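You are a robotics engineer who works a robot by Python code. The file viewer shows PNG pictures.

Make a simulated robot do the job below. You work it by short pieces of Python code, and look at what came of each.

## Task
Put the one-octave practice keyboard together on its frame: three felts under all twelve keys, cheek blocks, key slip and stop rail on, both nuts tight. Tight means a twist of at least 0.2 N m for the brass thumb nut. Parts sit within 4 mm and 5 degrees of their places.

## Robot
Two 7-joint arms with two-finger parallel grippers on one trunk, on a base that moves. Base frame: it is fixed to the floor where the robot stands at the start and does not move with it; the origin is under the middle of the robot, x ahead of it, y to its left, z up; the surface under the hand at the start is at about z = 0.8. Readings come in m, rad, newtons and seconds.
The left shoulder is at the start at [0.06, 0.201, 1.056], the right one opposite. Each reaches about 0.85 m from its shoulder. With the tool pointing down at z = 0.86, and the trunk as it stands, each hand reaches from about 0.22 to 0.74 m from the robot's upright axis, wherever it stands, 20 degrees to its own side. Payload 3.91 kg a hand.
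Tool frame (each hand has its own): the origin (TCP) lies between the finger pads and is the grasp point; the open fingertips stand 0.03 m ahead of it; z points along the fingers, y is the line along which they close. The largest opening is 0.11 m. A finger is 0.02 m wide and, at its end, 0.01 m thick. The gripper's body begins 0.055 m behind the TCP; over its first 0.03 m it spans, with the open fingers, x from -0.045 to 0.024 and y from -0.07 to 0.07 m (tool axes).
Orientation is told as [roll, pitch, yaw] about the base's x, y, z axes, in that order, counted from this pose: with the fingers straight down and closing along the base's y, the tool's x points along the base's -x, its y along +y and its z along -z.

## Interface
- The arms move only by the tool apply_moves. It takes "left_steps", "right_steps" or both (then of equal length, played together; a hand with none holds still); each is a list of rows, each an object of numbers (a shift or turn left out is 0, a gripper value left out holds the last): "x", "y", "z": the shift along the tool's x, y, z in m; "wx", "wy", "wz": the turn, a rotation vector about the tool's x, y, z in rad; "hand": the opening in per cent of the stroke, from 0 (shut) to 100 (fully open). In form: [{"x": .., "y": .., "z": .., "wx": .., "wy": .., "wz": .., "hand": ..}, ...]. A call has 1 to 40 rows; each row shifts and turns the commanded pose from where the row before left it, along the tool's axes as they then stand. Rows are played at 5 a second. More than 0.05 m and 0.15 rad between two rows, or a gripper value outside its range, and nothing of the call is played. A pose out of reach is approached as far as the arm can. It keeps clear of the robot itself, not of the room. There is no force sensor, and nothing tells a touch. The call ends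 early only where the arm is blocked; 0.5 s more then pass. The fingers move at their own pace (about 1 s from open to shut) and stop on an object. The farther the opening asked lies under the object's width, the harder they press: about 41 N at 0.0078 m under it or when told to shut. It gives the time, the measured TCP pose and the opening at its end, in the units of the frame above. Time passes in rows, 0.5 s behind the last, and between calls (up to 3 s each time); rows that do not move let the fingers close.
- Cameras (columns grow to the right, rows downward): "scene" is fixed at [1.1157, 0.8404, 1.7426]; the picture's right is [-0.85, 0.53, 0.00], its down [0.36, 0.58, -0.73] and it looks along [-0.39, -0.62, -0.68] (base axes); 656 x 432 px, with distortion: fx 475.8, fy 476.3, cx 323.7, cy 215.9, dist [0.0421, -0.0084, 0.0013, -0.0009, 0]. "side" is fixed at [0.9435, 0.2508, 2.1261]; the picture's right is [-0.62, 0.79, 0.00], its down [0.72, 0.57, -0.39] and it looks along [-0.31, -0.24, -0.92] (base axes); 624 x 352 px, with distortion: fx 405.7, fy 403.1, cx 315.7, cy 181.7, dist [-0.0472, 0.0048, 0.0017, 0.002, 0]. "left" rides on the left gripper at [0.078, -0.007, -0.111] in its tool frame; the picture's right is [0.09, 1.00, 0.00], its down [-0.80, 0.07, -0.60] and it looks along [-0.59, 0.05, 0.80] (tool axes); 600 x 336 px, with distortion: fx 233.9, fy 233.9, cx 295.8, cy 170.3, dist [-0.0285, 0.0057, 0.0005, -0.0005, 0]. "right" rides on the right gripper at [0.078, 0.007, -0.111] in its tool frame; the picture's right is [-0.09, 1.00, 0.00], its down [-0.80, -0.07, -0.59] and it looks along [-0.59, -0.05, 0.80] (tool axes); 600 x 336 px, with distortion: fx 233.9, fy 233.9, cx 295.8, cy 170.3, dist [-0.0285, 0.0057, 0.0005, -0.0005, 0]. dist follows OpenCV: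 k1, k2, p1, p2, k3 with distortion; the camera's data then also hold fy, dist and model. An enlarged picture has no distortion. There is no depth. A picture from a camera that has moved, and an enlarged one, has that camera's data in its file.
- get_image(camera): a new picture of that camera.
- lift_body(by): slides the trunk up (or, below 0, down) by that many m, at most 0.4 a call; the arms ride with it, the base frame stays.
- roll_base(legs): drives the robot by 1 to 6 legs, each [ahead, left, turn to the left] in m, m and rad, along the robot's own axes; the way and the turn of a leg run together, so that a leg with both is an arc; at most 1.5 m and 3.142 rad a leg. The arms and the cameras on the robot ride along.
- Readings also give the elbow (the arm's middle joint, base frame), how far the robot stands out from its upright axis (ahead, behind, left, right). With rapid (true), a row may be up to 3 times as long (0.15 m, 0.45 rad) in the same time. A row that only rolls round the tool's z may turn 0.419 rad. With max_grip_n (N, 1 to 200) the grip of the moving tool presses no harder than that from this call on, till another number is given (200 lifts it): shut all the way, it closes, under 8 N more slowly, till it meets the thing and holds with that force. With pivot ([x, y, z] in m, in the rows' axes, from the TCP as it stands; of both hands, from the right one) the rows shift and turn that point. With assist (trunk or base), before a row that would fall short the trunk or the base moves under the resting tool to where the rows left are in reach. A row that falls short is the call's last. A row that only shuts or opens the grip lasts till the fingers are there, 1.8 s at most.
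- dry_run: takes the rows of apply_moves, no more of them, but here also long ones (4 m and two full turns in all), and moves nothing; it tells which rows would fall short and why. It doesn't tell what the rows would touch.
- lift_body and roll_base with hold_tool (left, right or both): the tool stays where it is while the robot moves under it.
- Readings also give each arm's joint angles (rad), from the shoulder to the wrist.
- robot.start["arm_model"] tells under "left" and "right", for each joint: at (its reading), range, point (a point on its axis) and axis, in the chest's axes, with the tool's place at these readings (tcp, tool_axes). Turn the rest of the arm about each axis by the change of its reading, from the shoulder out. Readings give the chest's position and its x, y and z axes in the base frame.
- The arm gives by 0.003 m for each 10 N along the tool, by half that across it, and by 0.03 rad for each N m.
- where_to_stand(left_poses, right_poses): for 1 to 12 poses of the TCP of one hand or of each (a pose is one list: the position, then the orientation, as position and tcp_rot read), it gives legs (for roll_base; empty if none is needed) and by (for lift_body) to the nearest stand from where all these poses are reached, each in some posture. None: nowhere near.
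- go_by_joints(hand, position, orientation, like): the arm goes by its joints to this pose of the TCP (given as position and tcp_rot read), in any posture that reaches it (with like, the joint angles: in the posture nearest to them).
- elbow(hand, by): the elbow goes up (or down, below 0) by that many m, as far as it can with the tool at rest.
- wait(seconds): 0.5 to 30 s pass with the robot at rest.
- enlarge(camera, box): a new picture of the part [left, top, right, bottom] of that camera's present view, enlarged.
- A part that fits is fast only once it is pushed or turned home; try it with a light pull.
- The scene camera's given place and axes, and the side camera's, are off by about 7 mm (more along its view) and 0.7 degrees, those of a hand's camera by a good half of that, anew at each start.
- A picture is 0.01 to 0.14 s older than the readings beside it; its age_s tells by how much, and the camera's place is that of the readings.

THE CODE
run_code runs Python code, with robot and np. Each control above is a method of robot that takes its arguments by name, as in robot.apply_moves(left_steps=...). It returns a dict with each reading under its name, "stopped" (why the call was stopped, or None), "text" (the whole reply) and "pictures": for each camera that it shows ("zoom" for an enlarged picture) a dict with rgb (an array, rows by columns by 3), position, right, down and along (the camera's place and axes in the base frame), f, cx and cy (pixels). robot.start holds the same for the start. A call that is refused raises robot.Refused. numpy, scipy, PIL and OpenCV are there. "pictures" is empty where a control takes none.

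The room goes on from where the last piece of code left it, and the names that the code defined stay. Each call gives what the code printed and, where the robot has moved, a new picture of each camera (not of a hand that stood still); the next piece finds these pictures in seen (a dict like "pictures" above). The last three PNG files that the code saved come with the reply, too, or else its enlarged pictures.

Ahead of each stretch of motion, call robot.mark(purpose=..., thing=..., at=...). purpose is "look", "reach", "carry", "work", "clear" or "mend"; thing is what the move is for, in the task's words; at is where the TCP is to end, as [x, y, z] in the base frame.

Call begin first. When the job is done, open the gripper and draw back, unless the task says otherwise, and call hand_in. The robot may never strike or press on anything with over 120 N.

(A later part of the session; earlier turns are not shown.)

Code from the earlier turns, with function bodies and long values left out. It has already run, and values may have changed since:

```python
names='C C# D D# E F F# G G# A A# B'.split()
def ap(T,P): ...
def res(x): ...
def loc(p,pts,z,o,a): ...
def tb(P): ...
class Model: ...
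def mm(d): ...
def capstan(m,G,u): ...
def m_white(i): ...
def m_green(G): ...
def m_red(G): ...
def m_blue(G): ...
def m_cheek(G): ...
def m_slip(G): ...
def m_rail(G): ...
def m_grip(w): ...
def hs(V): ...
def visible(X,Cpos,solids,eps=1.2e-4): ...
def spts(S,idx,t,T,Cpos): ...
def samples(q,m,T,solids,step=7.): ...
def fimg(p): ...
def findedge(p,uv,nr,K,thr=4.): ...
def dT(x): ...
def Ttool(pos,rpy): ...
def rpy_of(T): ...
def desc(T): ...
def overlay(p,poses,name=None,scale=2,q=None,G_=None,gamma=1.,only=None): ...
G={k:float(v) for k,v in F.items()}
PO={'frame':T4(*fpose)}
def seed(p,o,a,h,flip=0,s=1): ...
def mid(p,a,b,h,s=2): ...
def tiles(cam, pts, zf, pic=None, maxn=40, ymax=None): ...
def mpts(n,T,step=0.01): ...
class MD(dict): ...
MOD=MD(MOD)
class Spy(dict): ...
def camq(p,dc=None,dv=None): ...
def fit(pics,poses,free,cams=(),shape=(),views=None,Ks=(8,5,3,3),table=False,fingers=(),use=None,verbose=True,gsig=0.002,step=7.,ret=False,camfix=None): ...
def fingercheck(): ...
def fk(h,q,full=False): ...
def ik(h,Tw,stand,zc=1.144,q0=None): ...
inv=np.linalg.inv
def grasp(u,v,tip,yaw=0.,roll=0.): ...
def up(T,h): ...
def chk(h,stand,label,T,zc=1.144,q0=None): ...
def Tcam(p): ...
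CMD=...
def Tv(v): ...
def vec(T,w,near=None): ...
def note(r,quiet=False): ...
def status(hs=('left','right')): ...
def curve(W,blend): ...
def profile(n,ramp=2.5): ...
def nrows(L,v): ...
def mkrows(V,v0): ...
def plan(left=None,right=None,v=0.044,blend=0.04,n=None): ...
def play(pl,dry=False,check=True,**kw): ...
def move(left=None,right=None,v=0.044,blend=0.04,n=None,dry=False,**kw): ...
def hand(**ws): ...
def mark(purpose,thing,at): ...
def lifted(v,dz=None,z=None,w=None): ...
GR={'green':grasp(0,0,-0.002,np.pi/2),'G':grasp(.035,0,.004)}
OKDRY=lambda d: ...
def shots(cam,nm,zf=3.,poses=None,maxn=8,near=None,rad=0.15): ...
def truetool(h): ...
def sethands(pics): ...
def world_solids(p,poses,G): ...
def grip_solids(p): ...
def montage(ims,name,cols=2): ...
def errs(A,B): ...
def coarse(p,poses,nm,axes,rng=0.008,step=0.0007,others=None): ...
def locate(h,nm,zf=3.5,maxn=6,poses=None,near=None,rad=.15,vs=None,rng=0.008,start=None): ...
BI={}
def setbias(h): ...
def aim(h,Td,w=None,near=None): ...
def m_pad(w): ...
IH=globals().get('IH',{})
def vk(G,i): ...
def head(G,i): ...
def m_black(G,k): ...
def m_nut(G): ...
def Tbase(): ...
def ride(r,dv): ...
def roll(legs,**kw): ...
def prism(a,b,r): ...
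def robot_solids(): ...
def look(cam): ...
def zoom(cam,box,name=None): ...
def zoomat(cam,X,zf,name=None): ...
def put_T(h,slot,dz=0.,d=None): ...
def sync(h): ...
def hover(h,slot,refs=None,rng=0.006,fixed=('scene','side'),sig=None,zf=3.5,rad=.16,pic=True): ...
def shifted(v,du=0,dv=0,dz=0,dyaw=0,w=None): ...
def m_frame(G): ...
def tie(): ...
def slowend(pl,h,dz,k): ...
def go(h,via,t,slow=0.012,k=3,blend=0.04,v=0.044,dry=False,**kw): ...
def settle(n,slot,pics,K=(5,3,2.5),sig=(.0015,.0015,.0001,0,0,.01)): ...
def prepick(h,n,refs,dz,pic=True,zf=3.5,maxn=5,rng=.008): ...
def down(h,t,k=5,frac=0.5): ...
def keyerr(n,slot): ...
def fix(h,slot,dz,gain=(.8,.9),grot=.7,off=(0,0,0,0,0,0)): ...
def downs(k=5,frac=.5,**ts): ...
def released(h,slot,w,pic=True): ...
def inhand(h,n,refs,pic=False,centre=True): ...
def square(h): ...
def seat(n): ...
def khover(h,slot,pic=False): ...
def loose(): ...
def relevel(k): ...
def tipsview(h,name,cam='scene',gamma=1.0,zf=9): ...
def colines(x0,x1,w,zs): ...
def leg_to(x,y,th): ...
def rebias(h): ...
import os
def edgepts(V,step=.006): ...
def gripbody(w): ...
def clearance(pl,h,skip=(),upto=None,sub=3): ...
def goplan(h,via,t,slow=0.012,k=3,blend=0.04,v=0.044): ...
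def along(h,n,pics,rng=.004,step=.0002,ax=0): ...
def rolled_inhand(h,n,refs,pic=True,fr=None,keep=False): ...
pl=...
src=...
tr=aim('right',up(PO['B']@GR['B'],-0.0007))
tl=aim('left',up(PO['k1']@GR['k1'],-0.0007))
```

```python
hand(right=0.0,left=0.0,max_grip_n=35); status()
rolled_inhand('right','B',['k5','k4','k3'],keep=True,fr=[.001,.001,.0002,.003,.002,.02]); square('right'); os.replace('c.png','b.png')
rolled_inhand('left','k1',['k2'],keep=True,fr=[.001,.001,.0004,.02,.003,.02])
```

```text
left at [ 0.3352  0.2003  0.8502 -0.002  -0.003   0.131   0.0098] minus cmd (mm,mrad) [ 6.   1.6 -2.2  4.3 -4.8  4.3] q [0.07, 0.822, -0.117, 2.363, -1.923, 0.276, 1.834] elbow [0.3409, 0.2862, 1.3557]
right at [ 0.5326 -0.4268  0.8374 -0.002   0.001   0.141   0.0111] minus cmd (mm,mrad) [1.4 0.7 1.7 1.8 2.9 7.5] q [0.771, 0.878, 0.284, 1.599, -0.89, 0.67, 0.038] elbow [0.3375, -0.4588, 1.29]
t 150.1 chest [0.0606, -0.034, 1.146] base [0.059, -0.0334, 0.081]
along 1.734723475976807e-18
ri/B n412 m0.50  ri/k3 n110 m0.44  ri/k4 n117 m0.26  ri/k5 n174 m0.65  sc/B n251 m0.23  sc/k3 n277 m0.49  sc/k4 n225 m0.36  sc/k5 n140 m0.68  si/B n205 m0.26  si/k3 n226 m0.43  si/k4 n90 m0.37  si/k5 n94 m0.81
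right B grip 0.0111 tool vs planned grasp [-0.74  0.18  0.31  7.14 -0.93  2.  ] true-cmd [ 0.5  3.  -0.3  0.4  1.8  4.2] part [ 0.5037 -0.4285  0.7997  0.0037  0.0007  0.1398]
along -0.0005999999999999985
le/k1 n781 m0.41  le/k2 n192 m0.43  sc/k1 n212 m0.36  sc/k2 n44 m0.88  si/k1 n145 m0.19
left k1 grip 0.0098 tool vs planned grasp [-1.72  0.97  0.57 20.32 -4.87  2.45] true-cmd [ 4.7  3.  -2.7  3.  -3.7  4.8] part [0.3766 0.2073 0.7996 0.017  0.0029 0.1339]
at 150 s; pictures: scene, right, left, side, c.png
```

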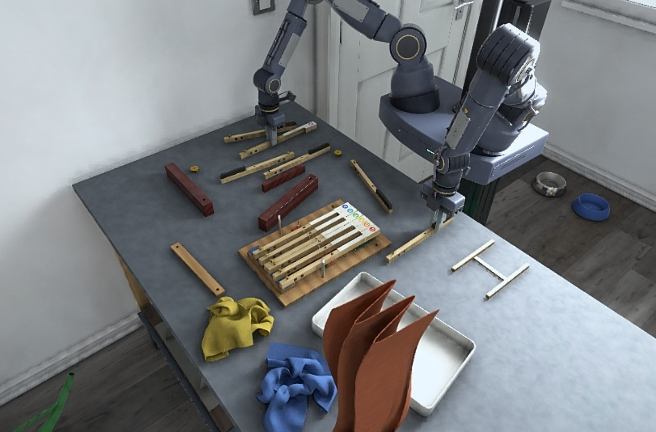

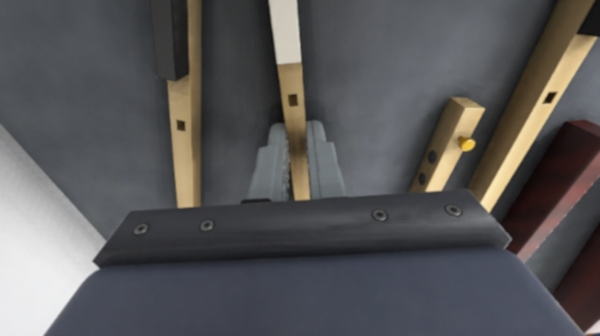

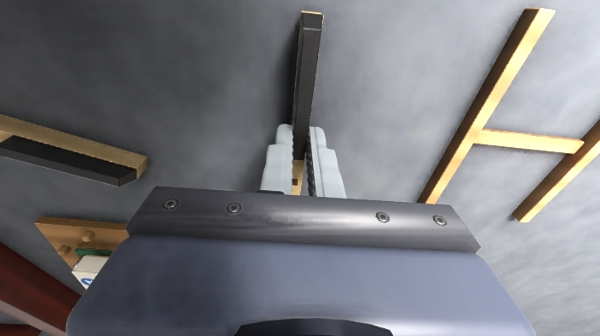

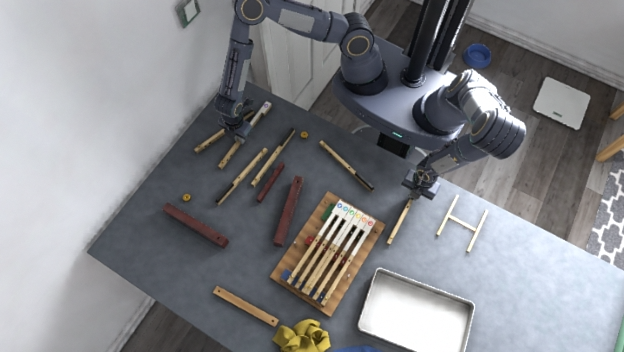

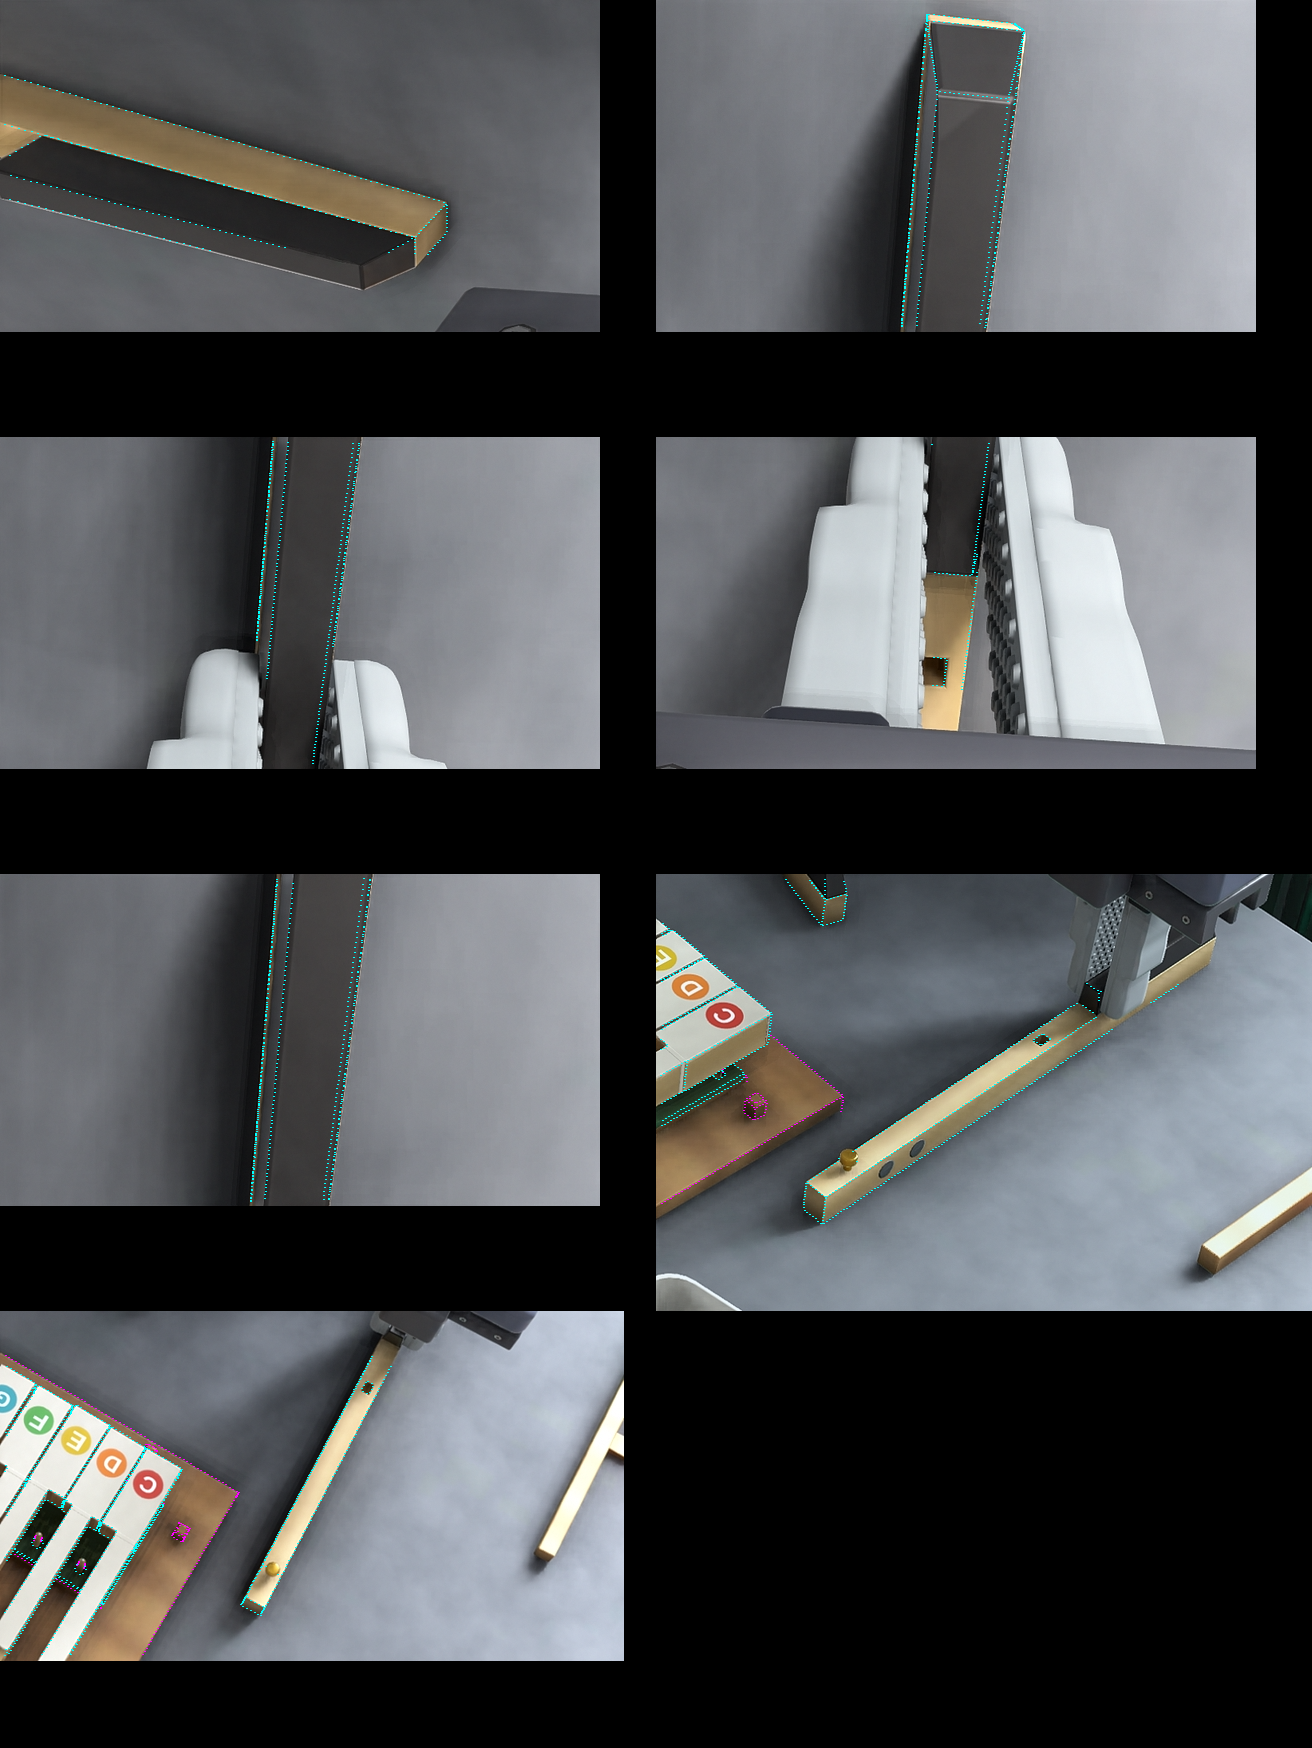

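```python
BI['right']=np.array([-1.5,2.0,1.0,-2,6,5])*1e-3
t=aim('right',put_T('right','B',0.031)); print(t)
a=lifted(CMD['right'],z=0.93); c=lifted(t,z=0.945)
pl=goplan('right',[a,c],t,blend=[.035,.025])
clearance(pl,'right')
mark('carry','key B',aim('right',put_T('right','B',0)))
play(pl); status(('right',))
e,f=khover('right','B',pic=True)
```

```text
[ 0.6999  0.0119  0.895   0.002  -0.0069  0.0882  0.    ]
19 rows; gaps: part-table 0.8 @0.0; hand-table 7.0 @0.0; hand-frame 7.1 @19.0; part-frame 8.6 @19.0; part-A 11.5 @19.0; part-k5 11.7 @0.3; hand-A 18.9 @19.0; part-G 24.1 @16.0
right at [ 0.7006  0.0137  0.8947  0.005  -0.007   0.094   0.0111] minus cmd (mm,mrad) [ 0.7  1.8 -0.3  3.  -0.1  5.8] q [-0.164, 1.445, 0.38, 0.684, -0.771, 1.223, 0.559] elbow [0.4606, -0.1657, 1.203]
t 154.9 chest [0.0603, -0.0318, 1.1461] base [0.059, -0.0334, 0.081]
from grip   [-0.01  1.12 29.63  8.02 -6.13 -0.32]
fixed cams  [ 0.31  1.56 29.25  7.98 -7.41 -0.68]
ri/A n783 m0.40  ri/B n706 m0.25  ri/C n212 m0.32  ri/D n344 m0.45  ri/E n277 m0.23  ri/F n407 m0.30  ri/G n618 m0.31  ri/frame n883 m0.44  ri/red n378 m0.48  sc/A n441 m0.39  sc/B n418 m0.32  sc/C n74 m0.36  sc/D n197 m0.23  sc/E n303 m0.36  sc/F n252 m0.42  sc/G n325 m0.17  sc/blue n93 m0.41  sc/frame n247 m0.30  sc/green n19 m1.15  sc/red n42 m0.91  si/A n181 m0.43  si/B n123 m0.45  si/C n101 m0.43  si/D n176 m0.46  si/E n244 m0.50  si/F n203 m0.23  si/G n191 m0.29  si/blue n55 m0.37  si/frame n240 m0.37  si/green n28 m1.31  si/red n20 m0.44
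width seen 12.00
joint       [ 0.1   1.26 28.85  7.98 -7.23 -0.49] sd [0.04 0.02 0.07 0.29 0.72 0.42]
slip in grip [ 0.15  0.08 -0.94  2.44 -1.11  0.22]
true-cmd [-1.9  2.9 -0.   3.6 -0.1  4.3] tool in part [ 0.0281 -0.      0.0366 -3.1392 -0.0002  3.1394]
B hole [ 0.1   1.26 28.85] front pin [ 0.11  1.33 27.85] tail [ 0.1   1.18 29.93] rot [ 7.98 -7.23 -0.49]
at 155 s; pictures: scene, right, side, a.png, b.png
```

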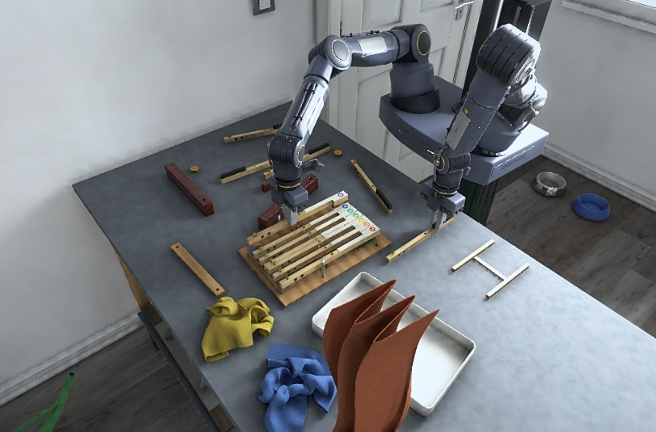

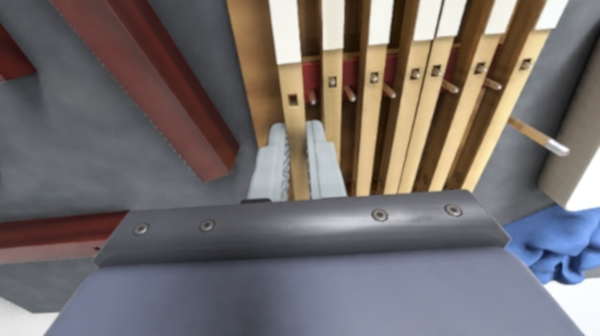

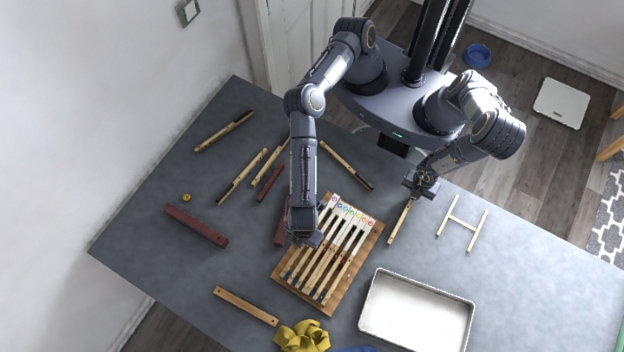

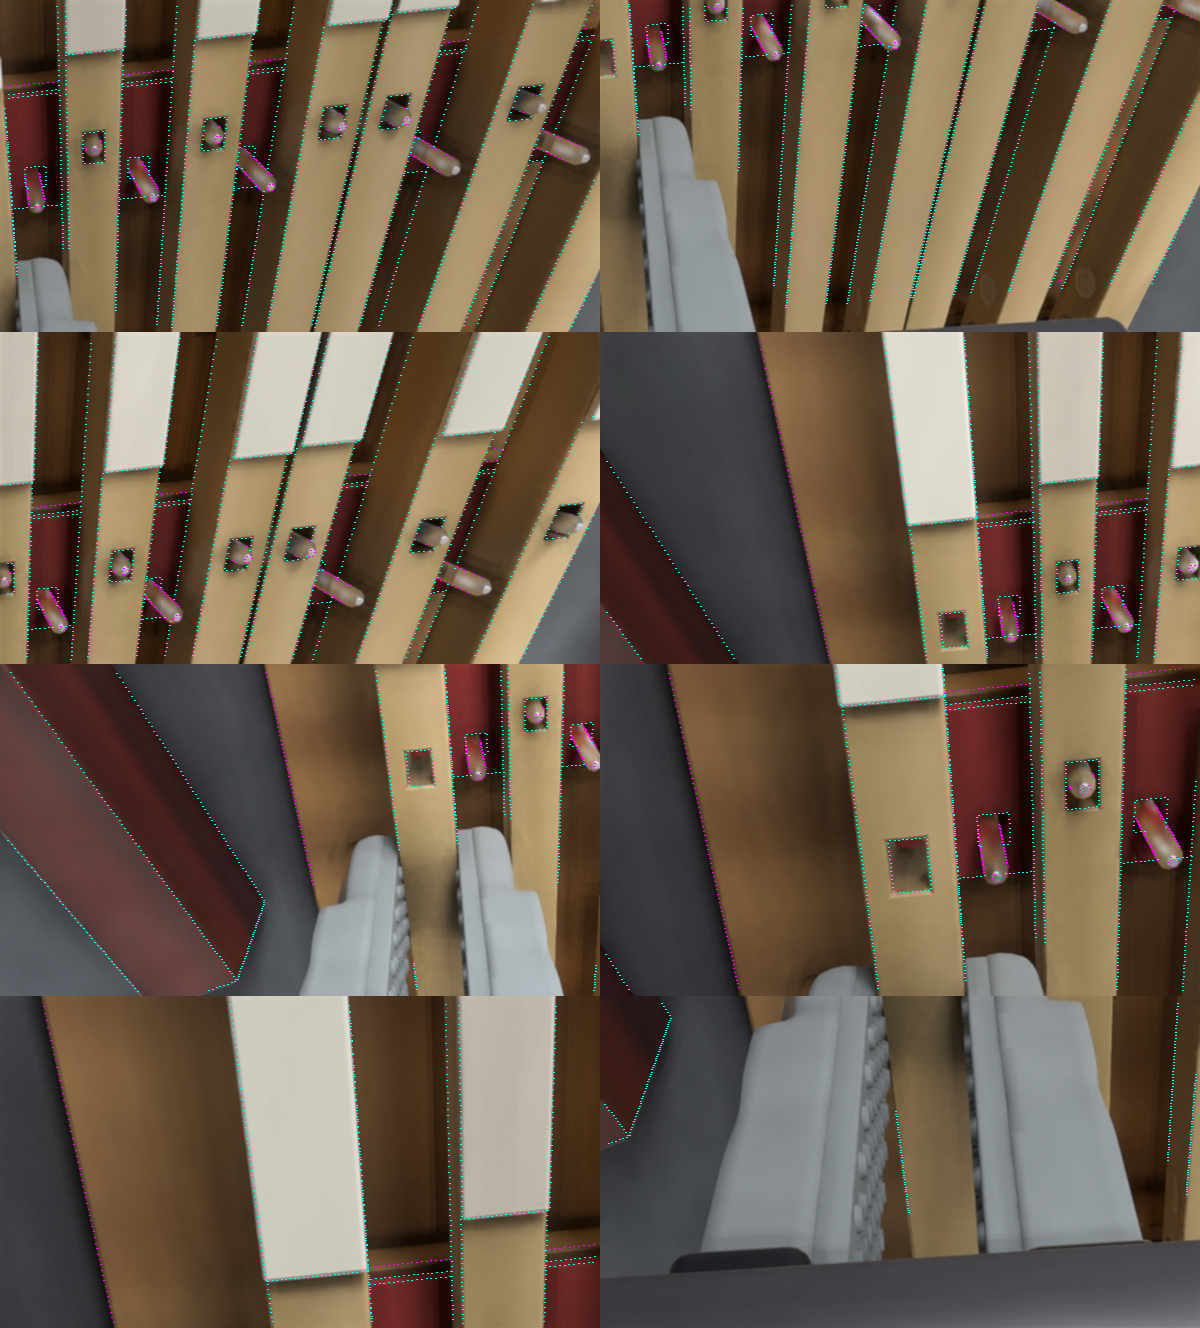

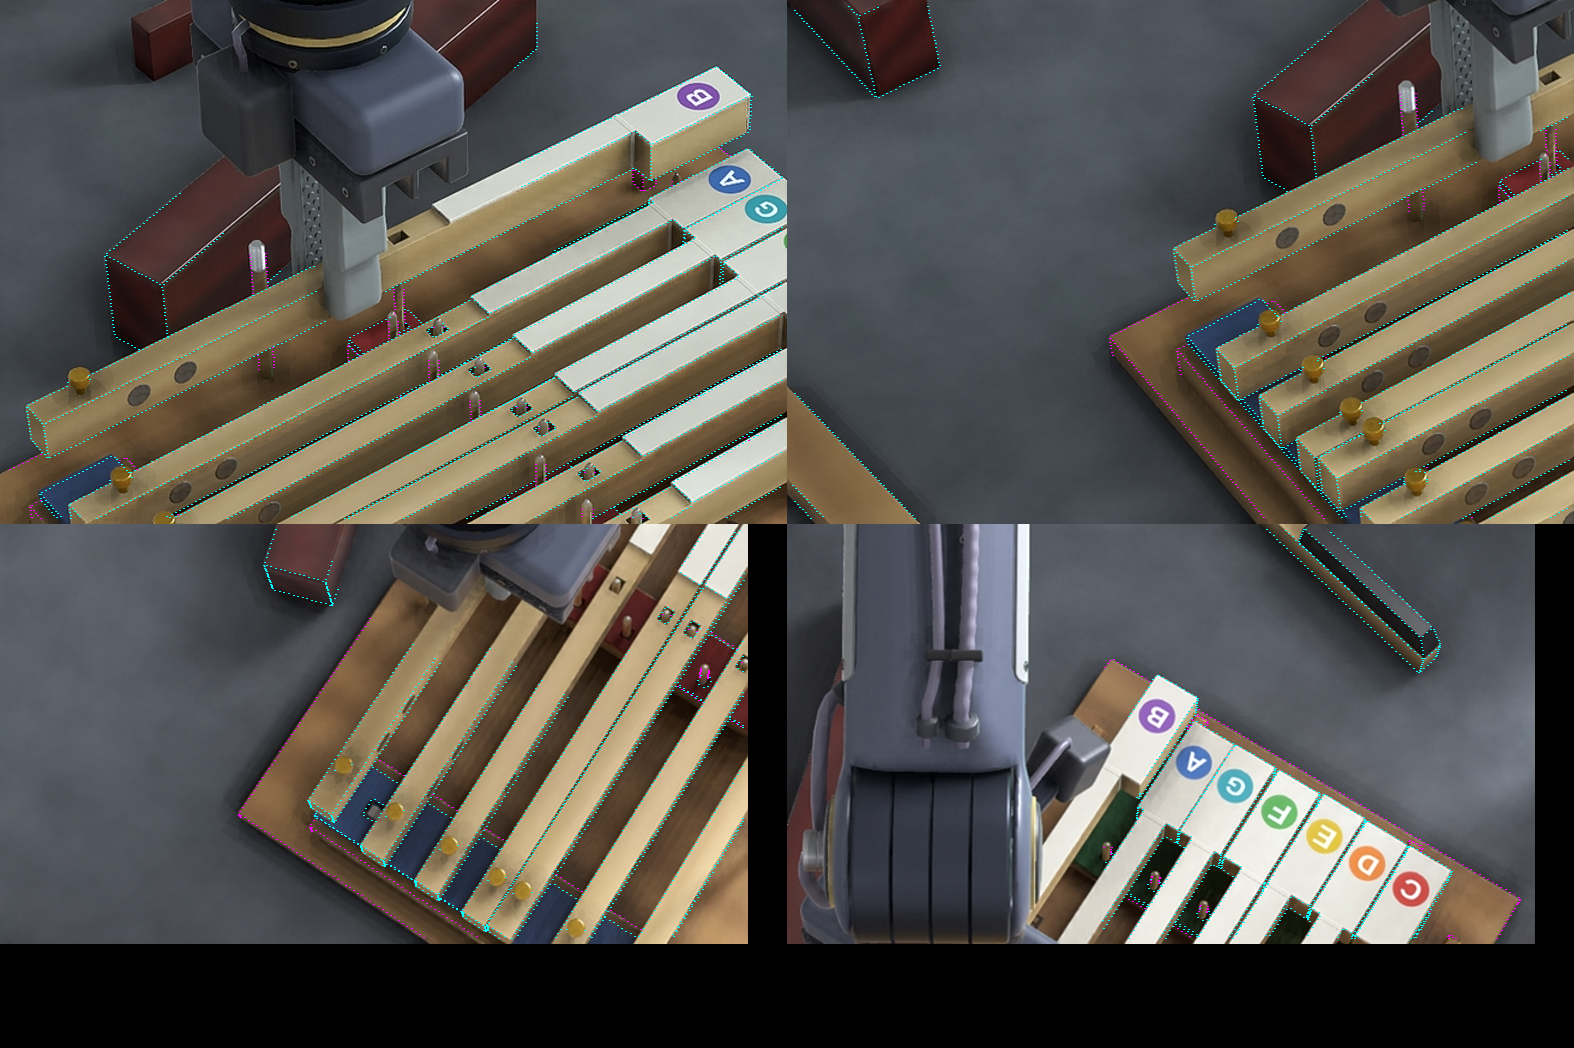

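```python
t=shifted(CMD['right'],du=0.0,dv=-0.0008,dz=-0.0082); down('right',t,k=3,frac=.4)
e,f=khover('right','B'); keyerr('A','A')
```

```text
from grip   [-0.2   0.11 21.63  9.44 -5.17 -0.1 ]
fixed cams  [-0.12  0.26 22.39  9.41 -7.23 -1.28]
ri/A n743 m0.43  ri/B n571 m0.24  ri/C n287 m0.35  ri/D n429 m0.45  ri/E n359 m0.22  ri/F n503 m0.33  ri/G n557 m0.28  ri/frame n846 m0.46  ri/red n373 m0.54  sc/A n450 m0.41  sc/B n418 m0.41  sc/C n95 m0.37  sc/D n220 m0.29  sc/E n315 m0.33  sc/F n260 m0.42  sc/G n330 m0.16  sc/blue n105 m0.37  sc/frame n252 m0.31  sc/green n18 m2.05  sc/red n42 m0.96  si/A n187 m0.40  si/B n126 m0.38  si/C n103 m0.33  si/D n176 m0.46  si/E n242 m0.51  si/F n217 m0.24  si/G n192 m0.28  si/blue n54 m0.39  si/frame n250 m0.40  si/green n32 m1.64  si/red n18 m0.40
width seen 12.20
joint       [-0.3   0.06 22.07  9.36 -7.17 -1.18] sd [0.04 0.02 0.07 0.29 0.73 0.41]
slip in grip [-0.01 -0.08  0.19  3.56 -0.71 -0.5 ]
true-cmd [-2.2  2.6  1.2  3.8  0.7  4.1] tool in part [ 0.0282  0.0001  0.0364 -3.138  -0.0009  3.1399]
B hole [-0.3   0.06 22.07] front pin [-0.3   0.23 21.08] tail [-0.3  -0.12 23.15] rot [ 9.36 -7.17 -1.18]
A hole [0.76 0.14 0.32] front pin [0.76 0.38 0.29] tail [ 0.76 -0.13  0.35] rot [-0.19 -0.19 -1.8 ]
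at 156 s; pictures: scene, right, side, 1378_zoom.png, 1380_zoom.png, 1381_zoom.png
```

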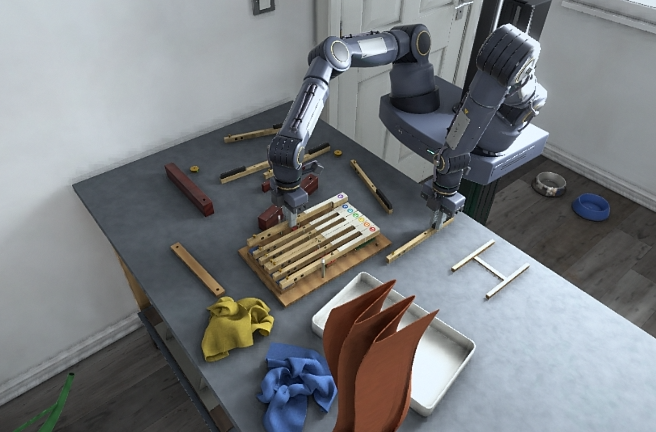

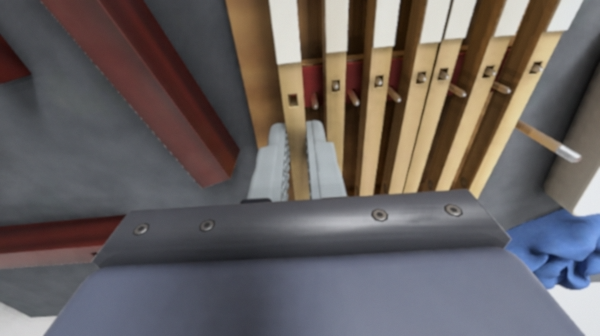

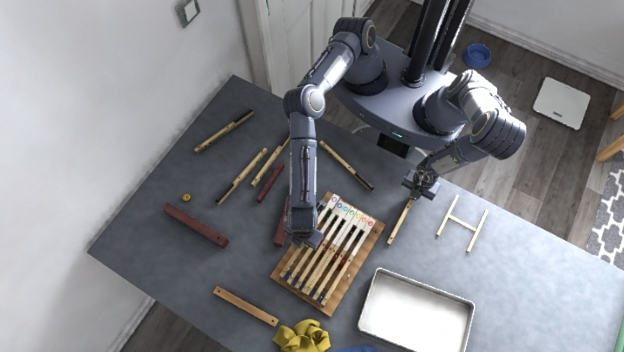

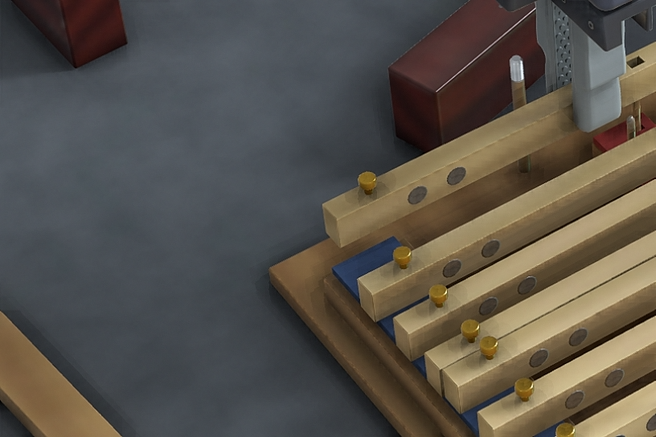

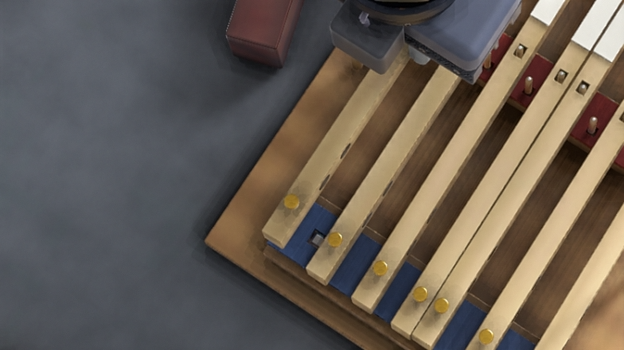

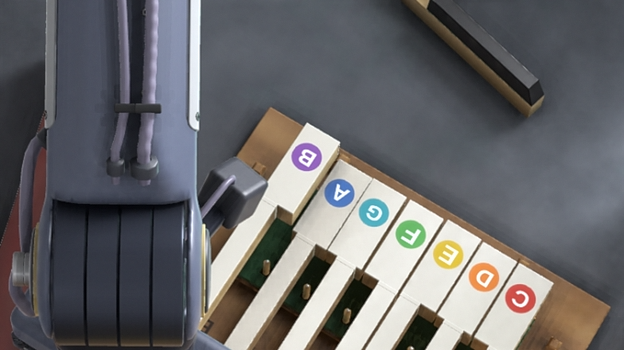

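```python
t=shifted(CMD['right'],du=0.0,dv=0.0,dz=-0.0218); move(right=[t],n=5)
e,f=khover('right','B')
assert e[2]<1.6 and f[2]<2.2
released('right','B',0.016)
```

```text
from grip   [-0.87 -0.38 -0.02  6.94 -5.01 -2.07]
fixed cams  [-0.88 -0.32  0.27  6.94 -4.9  -2.7 ]
ri/A n695 m0.52  ri/B n543 m0.14  ri/C n230 m0.96  ri/D n392 m0.33  ri/E n354 m0.40  ri/F n520 m0.46  ri/G n561 m0.49  ri/frame n878 m0.50  ri/red n255 m0.63  sc/A n414 m0.48  sc/B n279 m0.25  sc/C n158 m0.35  sc/D n239 m0.21  sc/E n328 m0.32  sc/F n296 m0.33  sc/G n394 m0.25  sc/blue n27 m0.53  sc/frame n203 m0.25  sc/red n19 m0.72  si/A n179 m0.44  si/B n110 m0.23  si/C n120 m0.55  si/D n192 m0.46  si/E n258 m0.51  si/F n202 m0.21  si/G n195 m0.32  si/blue n53 m0.42  si/frame n273 m0.36  si/green n36 m1.50  si/red n20 m0.47
width seen 12.22
joint       [-0.94 -0.43  0.11  7.   -4.52 -2.71] sd [0.03 0.02 0.07 0.29 0.78 0.41]
slip in grip [-0.01 -0.02 -0.01  1.7   3.14  0.04]
true-cmd [-2.8  2.1  1.   3.3  0.2  2.5] tool in part [ 0.0281  0.0001  0.0365 -3.1399  0.0023  3.1398]
B hole [-0.94 -0.43  0.11] front pin [-0.94 -0.05 -0.51] tail [-0.95 -0.84  0.79] rot [ 7.   -4.52 -2.71]
ri/A n277 m0.49  ri/C n148 m0.49  ri/D n277 m0.32  ri/E n257 m0.41  ri/F n393 m0.44  ri/G n496 m0.48  ri/frame n524 m0.56  ri/red n159 m0.61
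right view [-2.    1.26  0.09 -0.25  0.64  2.82] sd [0.04 0.03 0.07 0.65 0.87 0.34] true-cmd [-2.13  1.95 -0.11  2.7   4.52  2.84]
ri/B n226 m0.59  sc/B n273 m0.27  si/B n110 m0.24
B hole [-0.88 -0.41  0.23] front pin [-0.88  0.07  0.22] tail [-0.88 -0.94  0.23] rot [ 0.03 -0.04 -3.53]
at 158 s; pictures: scene, right, side, c.png
```

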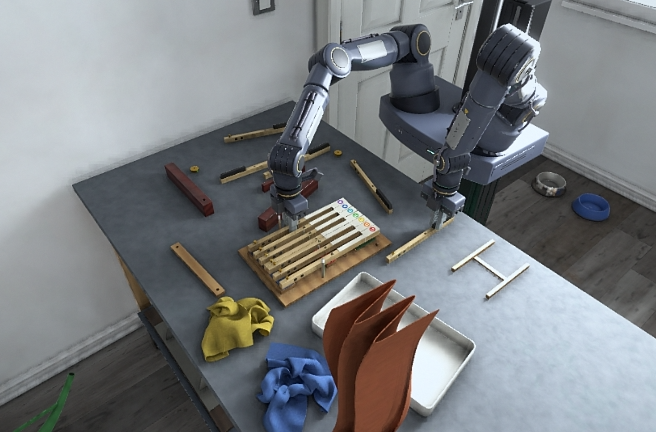

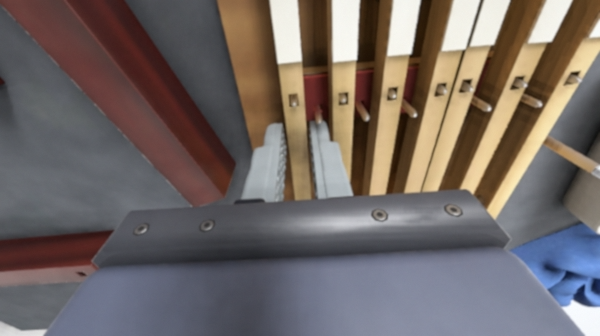

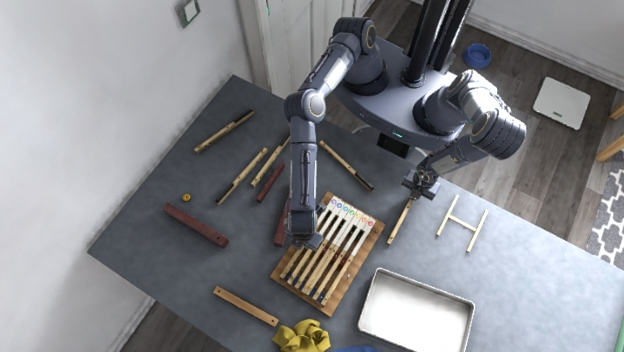

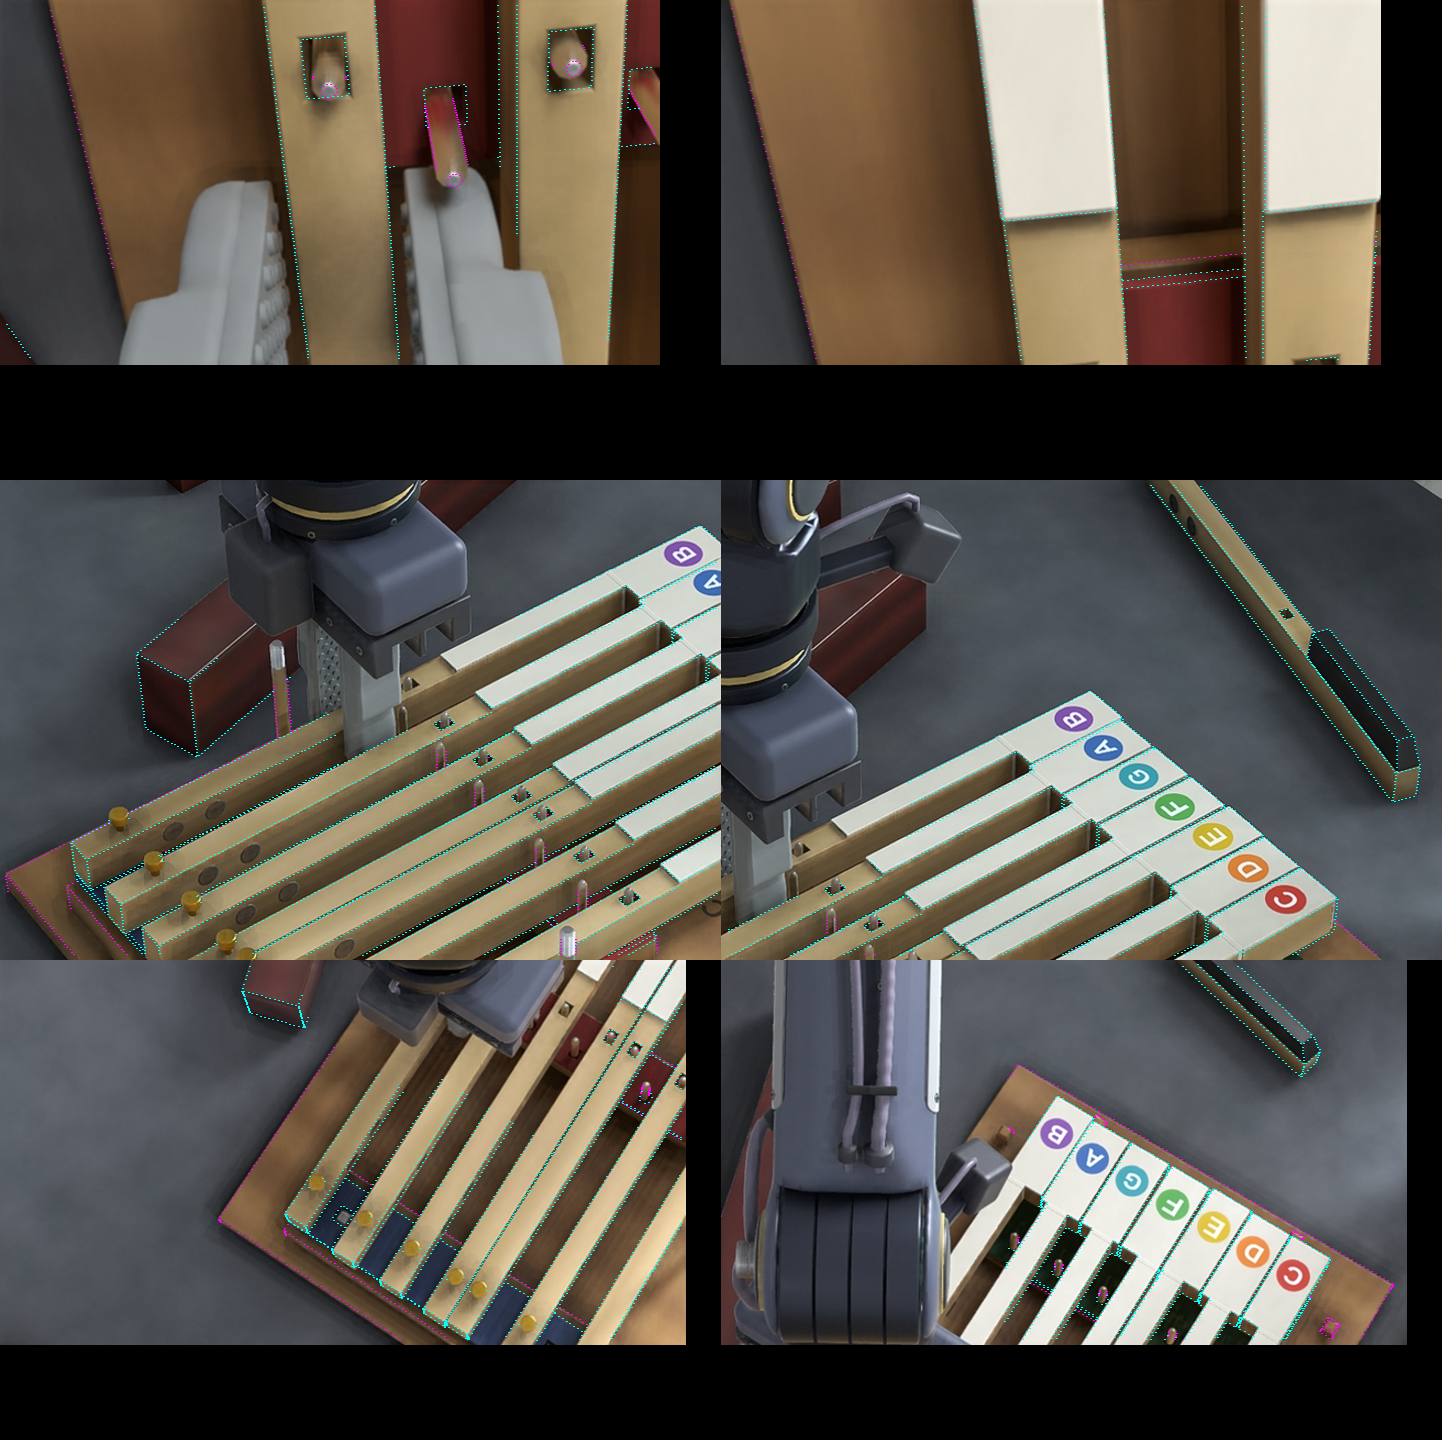

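```python
src='''
def gaps(n,slot):
    "sideways gaps (mm) of a black key to its two neighbours, at its front, hole and tail"
    i=names.index(slot); Fi=inv(PO['frame']); out=[]
    def vat(k,u):
        T=Fi@PO[k]; p=T[:3,3]; d=T[:3,0]; return p[1]+(u-p[0])*d[1]/d[0]
    for u in (G['pb']-G['bf'],G['pb'],G['pb']+G['bt']):
        v=vat(n,u); out.append([vat(names[i-1],u)-v-.0121,v-vat(names[i+1],u)-.0121])
    out=np.array(out)*1000; print('gaps left/right: front',np.round(out[0],2),'hole',np.round(out[1],2),'tail',np.round(out[2],2)); return out
KB=[.0005,.0003,.0005,.012,.008,.004]
def bhover(h,slot,pic=False):
    r=hover(h,slot,sig=KB,pic=pic); n=IH[h][0]; e,f=keyerr(n,slot); return e,f,gaps(n,slot)
def both(plans,delay=None):
    "join one-hand plans; a shorter one holds its last pose, delay holds the first"
    out={}
    for h,V in plans.items(): out[h]=np.r_[np.repeat(CMD[h][None],(delay or {}).get(h,0),0),V]
    n=max(len(V) for V in out.values())
    return {h:np.r_[V,np.repeat(V[-1:],n-len(V),0)] for h,V in out.items()}
def apart(pl):
    d=[]
    for a,b in zip(pl['left'],pl['right']):
        P=[]
        for h,v in (('left',a),('right',b)):
            S=gripbody(v[6] if h not in IH else .012)+([ap(IH[h][1],s) for s in MOD[IH[h][0]](G).sol] if h in IH else [])
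            P.append(ap(Tv(v),np.concatenate([edgepts(s,.02) for s in S])))
        from scipy.spatial import cKDTree
        d.append(cKDTree(P[0]).query(P[1])[0].min())
    print('hands apart, least %.3f at row %d'%(min(d),int(np.argmin(d))))
'''
open('lib22.py','w').write(src); exec(src)
square('left')
B0={h:BI[h].copy() for h in BI}
BI['left']=np.array([1.5,2.0,0.0,2,3,4])*1e-3; BI['right']=np.array([0.3,1.5,-0.6,2,2,1])*1e-3
tl=aim('left',put_T('left','C#',0.032)); tr=aim('right',up(PO['k5']@GR['k5'],0.022),w=0.026)
pL=goplan('left',[lifted(CMD['left'],z=0.955),lifted(tl,z=0.96)],tl,blend=[.04,.025])
pR=goplan('right',[lifted(CMD['right'],z=0.895),lifted(CMD['right'],z=0.94),lifted(tr,z=0.925)],tr,blend=[.01,.03,.05],slow=.008,k=2)
pl=both({**pL,**pR}); apart(pl); clearance(pl,'left')
B1=BI['right'].copy(); BI['right']=B0['right']; clearance(pl,'right'); BI['right']=B1; d=play(pl,dry=True)
```

```text
hands apart, least 0.195 at row 4
19 rows; gaps: part-table 1.0 @0.0; part-D 6.7 @15.0; part-C 6.8 @15.0; part-frame 9.6 @15.0; hand-chest 16.4 @2.0; part-E 19.7 @13.3; hand-table 22.7 @0.0; hand-frame 29.5 @15.0
19 rows; gaps: hand-B 1.9 @0.0; hand-frame 2.9 @0.0; hand-A 3.1 @0.0; hand-red 7.5 @0.0; hand-k5 12.6 @19.0; hand-G 23.5 @1.0
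19 rows; every row is in reach
at 158 s; pictures: scene, side
```

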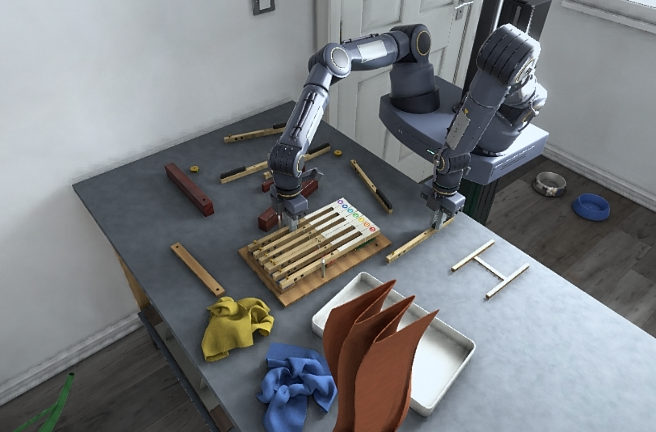

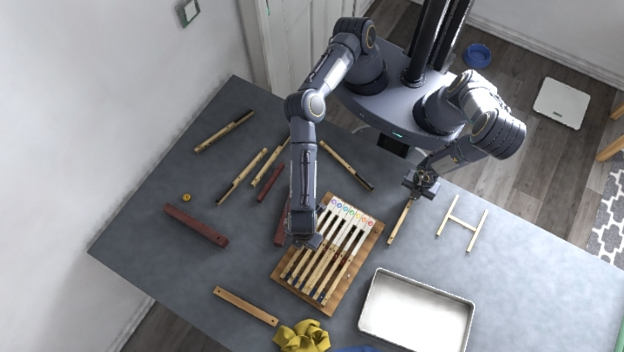

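```python
a=lifted(CMD['left'],z=0.955); a[0]+=0.02
pL=goplan('left',[a,lifted(tl,z=0.96)],tl,blend=[.04,.025]); pl=both({**pL,**pR}); clearance(pl,'left')
mark('carry','black key C sharp',aim('left',put_T('left','C#',0)))
play(pl); status()
T=prepick('right','k5',['k3','k4'],0.022,rng=.008,pic=True); os.replace('a.png','c.png')
e,f,g=bhover('left','C#',pic=True)
```

```text
19 rows; gaps: part-table 1.0 @0.0; part-D 6.7 @15.0; part-C 6.8 @15.0; part-frame 9.6 @15.0; hand-chest 16.5 @0.0; part-E 19.7 @13.3; hand-table 22.7 @0.0; hand-frame 29.5 @15.0
left at [ 0.6304  0.1451  0.9108  0.007  -0.012   0.095   0.0098] minus cmd (mm,mrad) [ 5.7  3.  -0.4  9.  -4.1  6.3] q [0.028, 1.077, 0.236, 1.269, -0.707, 0.96, 0.562] elbow [0.3934, 0.2564, 1.2948]
right at [ 0.4809 -0.4898  0.8717  0.001  -0.006  -0.185   0.0262] minus cmd (mm,mrad) [ 3.1 -1.5 -0.8  3.  -4.   3.5] q [0.946, 0.717, 0.297, 1.677, -0.777, 0.663, 0.117] elbow [0.2835, -0.4767, 1.3237]
t 162.8 chest [0.0612, -0.0342, 1.1456] base [0.059, -0.0334, 0.081]
ri/k3 n175 m0.37  ri/k4 n158 m0.20  ri/k5 n606 m1.05
part moved [-0.19 -0.2  -0.03  0.    0.    7.13] tool vs wanted [-2.17 -0.36  0.69  0.17 -4.25  7.62] true-cmd [ 2.1  0.3 -1.3  1.8 -2.3  0.5]
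from grip   [ 2.69  0.85 30.55  2.46 -6.36  2.09]
fixed cams  [  3.24   0.98  30.45  -3.26 -10.41   1.08]
le/A n347 m0.19  le/B n229 m0.14  le/C n172 m0.08  le/D n475 m0.26  le/E n897 m0.19  le/F n371 m0.19  le/G n377 m0.24  le/frame n517 m0.15  le/green n87 m0.47  le/k1 n1500 m0.25  le/red n113 m0.80  sc/A n193 m0.27  sc/B n149 m0.15  sc/C n298 m0.31  sc/D n116 m0.11  sc/E n165 m0.35  sc/F n160 m0.34  sc/G n178 m0.11  sc/blue n85 m0.66  sc/frame n315 m0.23  sc/green n24 m0.62  sc/k1 n228 m0.51  sc/red n30 m0.78  si/A n107 m0.27  si/B n92 m0.22  si/C n142 m0.45  si/D n141 m0.70  si/E n140 m0.52  si/F n95 m0.22  si/G n122 m0.14  si/blue n81 m0.58  si/frame n223 m0.44  si/k1 n143 m0.65  si/red n25 m0.27
width seen 12.41
joint       [ 2.99  1.2  30.33 23.18 -5.83  0.5 ] sd [0.04 0.04 0.07 1.12 1.11 0.34]
slip in grip [ 0.28  0.38 -0.3  20.27  0.2  -1.78]
true-cmd [ 3.8  2.8 -1.6  4.9 -3.1  6.2] tool in part [-0.0436  0.0009  0.0502 -3.1213  0.0051  3.141 ]
k1 hole [ 2.99  1.2  30.33] front pin [ 2.99  1.16 29.73] tail [ 2.99  1.26 31.2 ] rot [23.18 -5.83  0.5 ]
gaps left/right: front [1.39 2.68] hole [1.27 3.66] tail [1.11 4.89]
at 163 s; pictures: scene, right, left, side, c.png, a.png, b.png
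```

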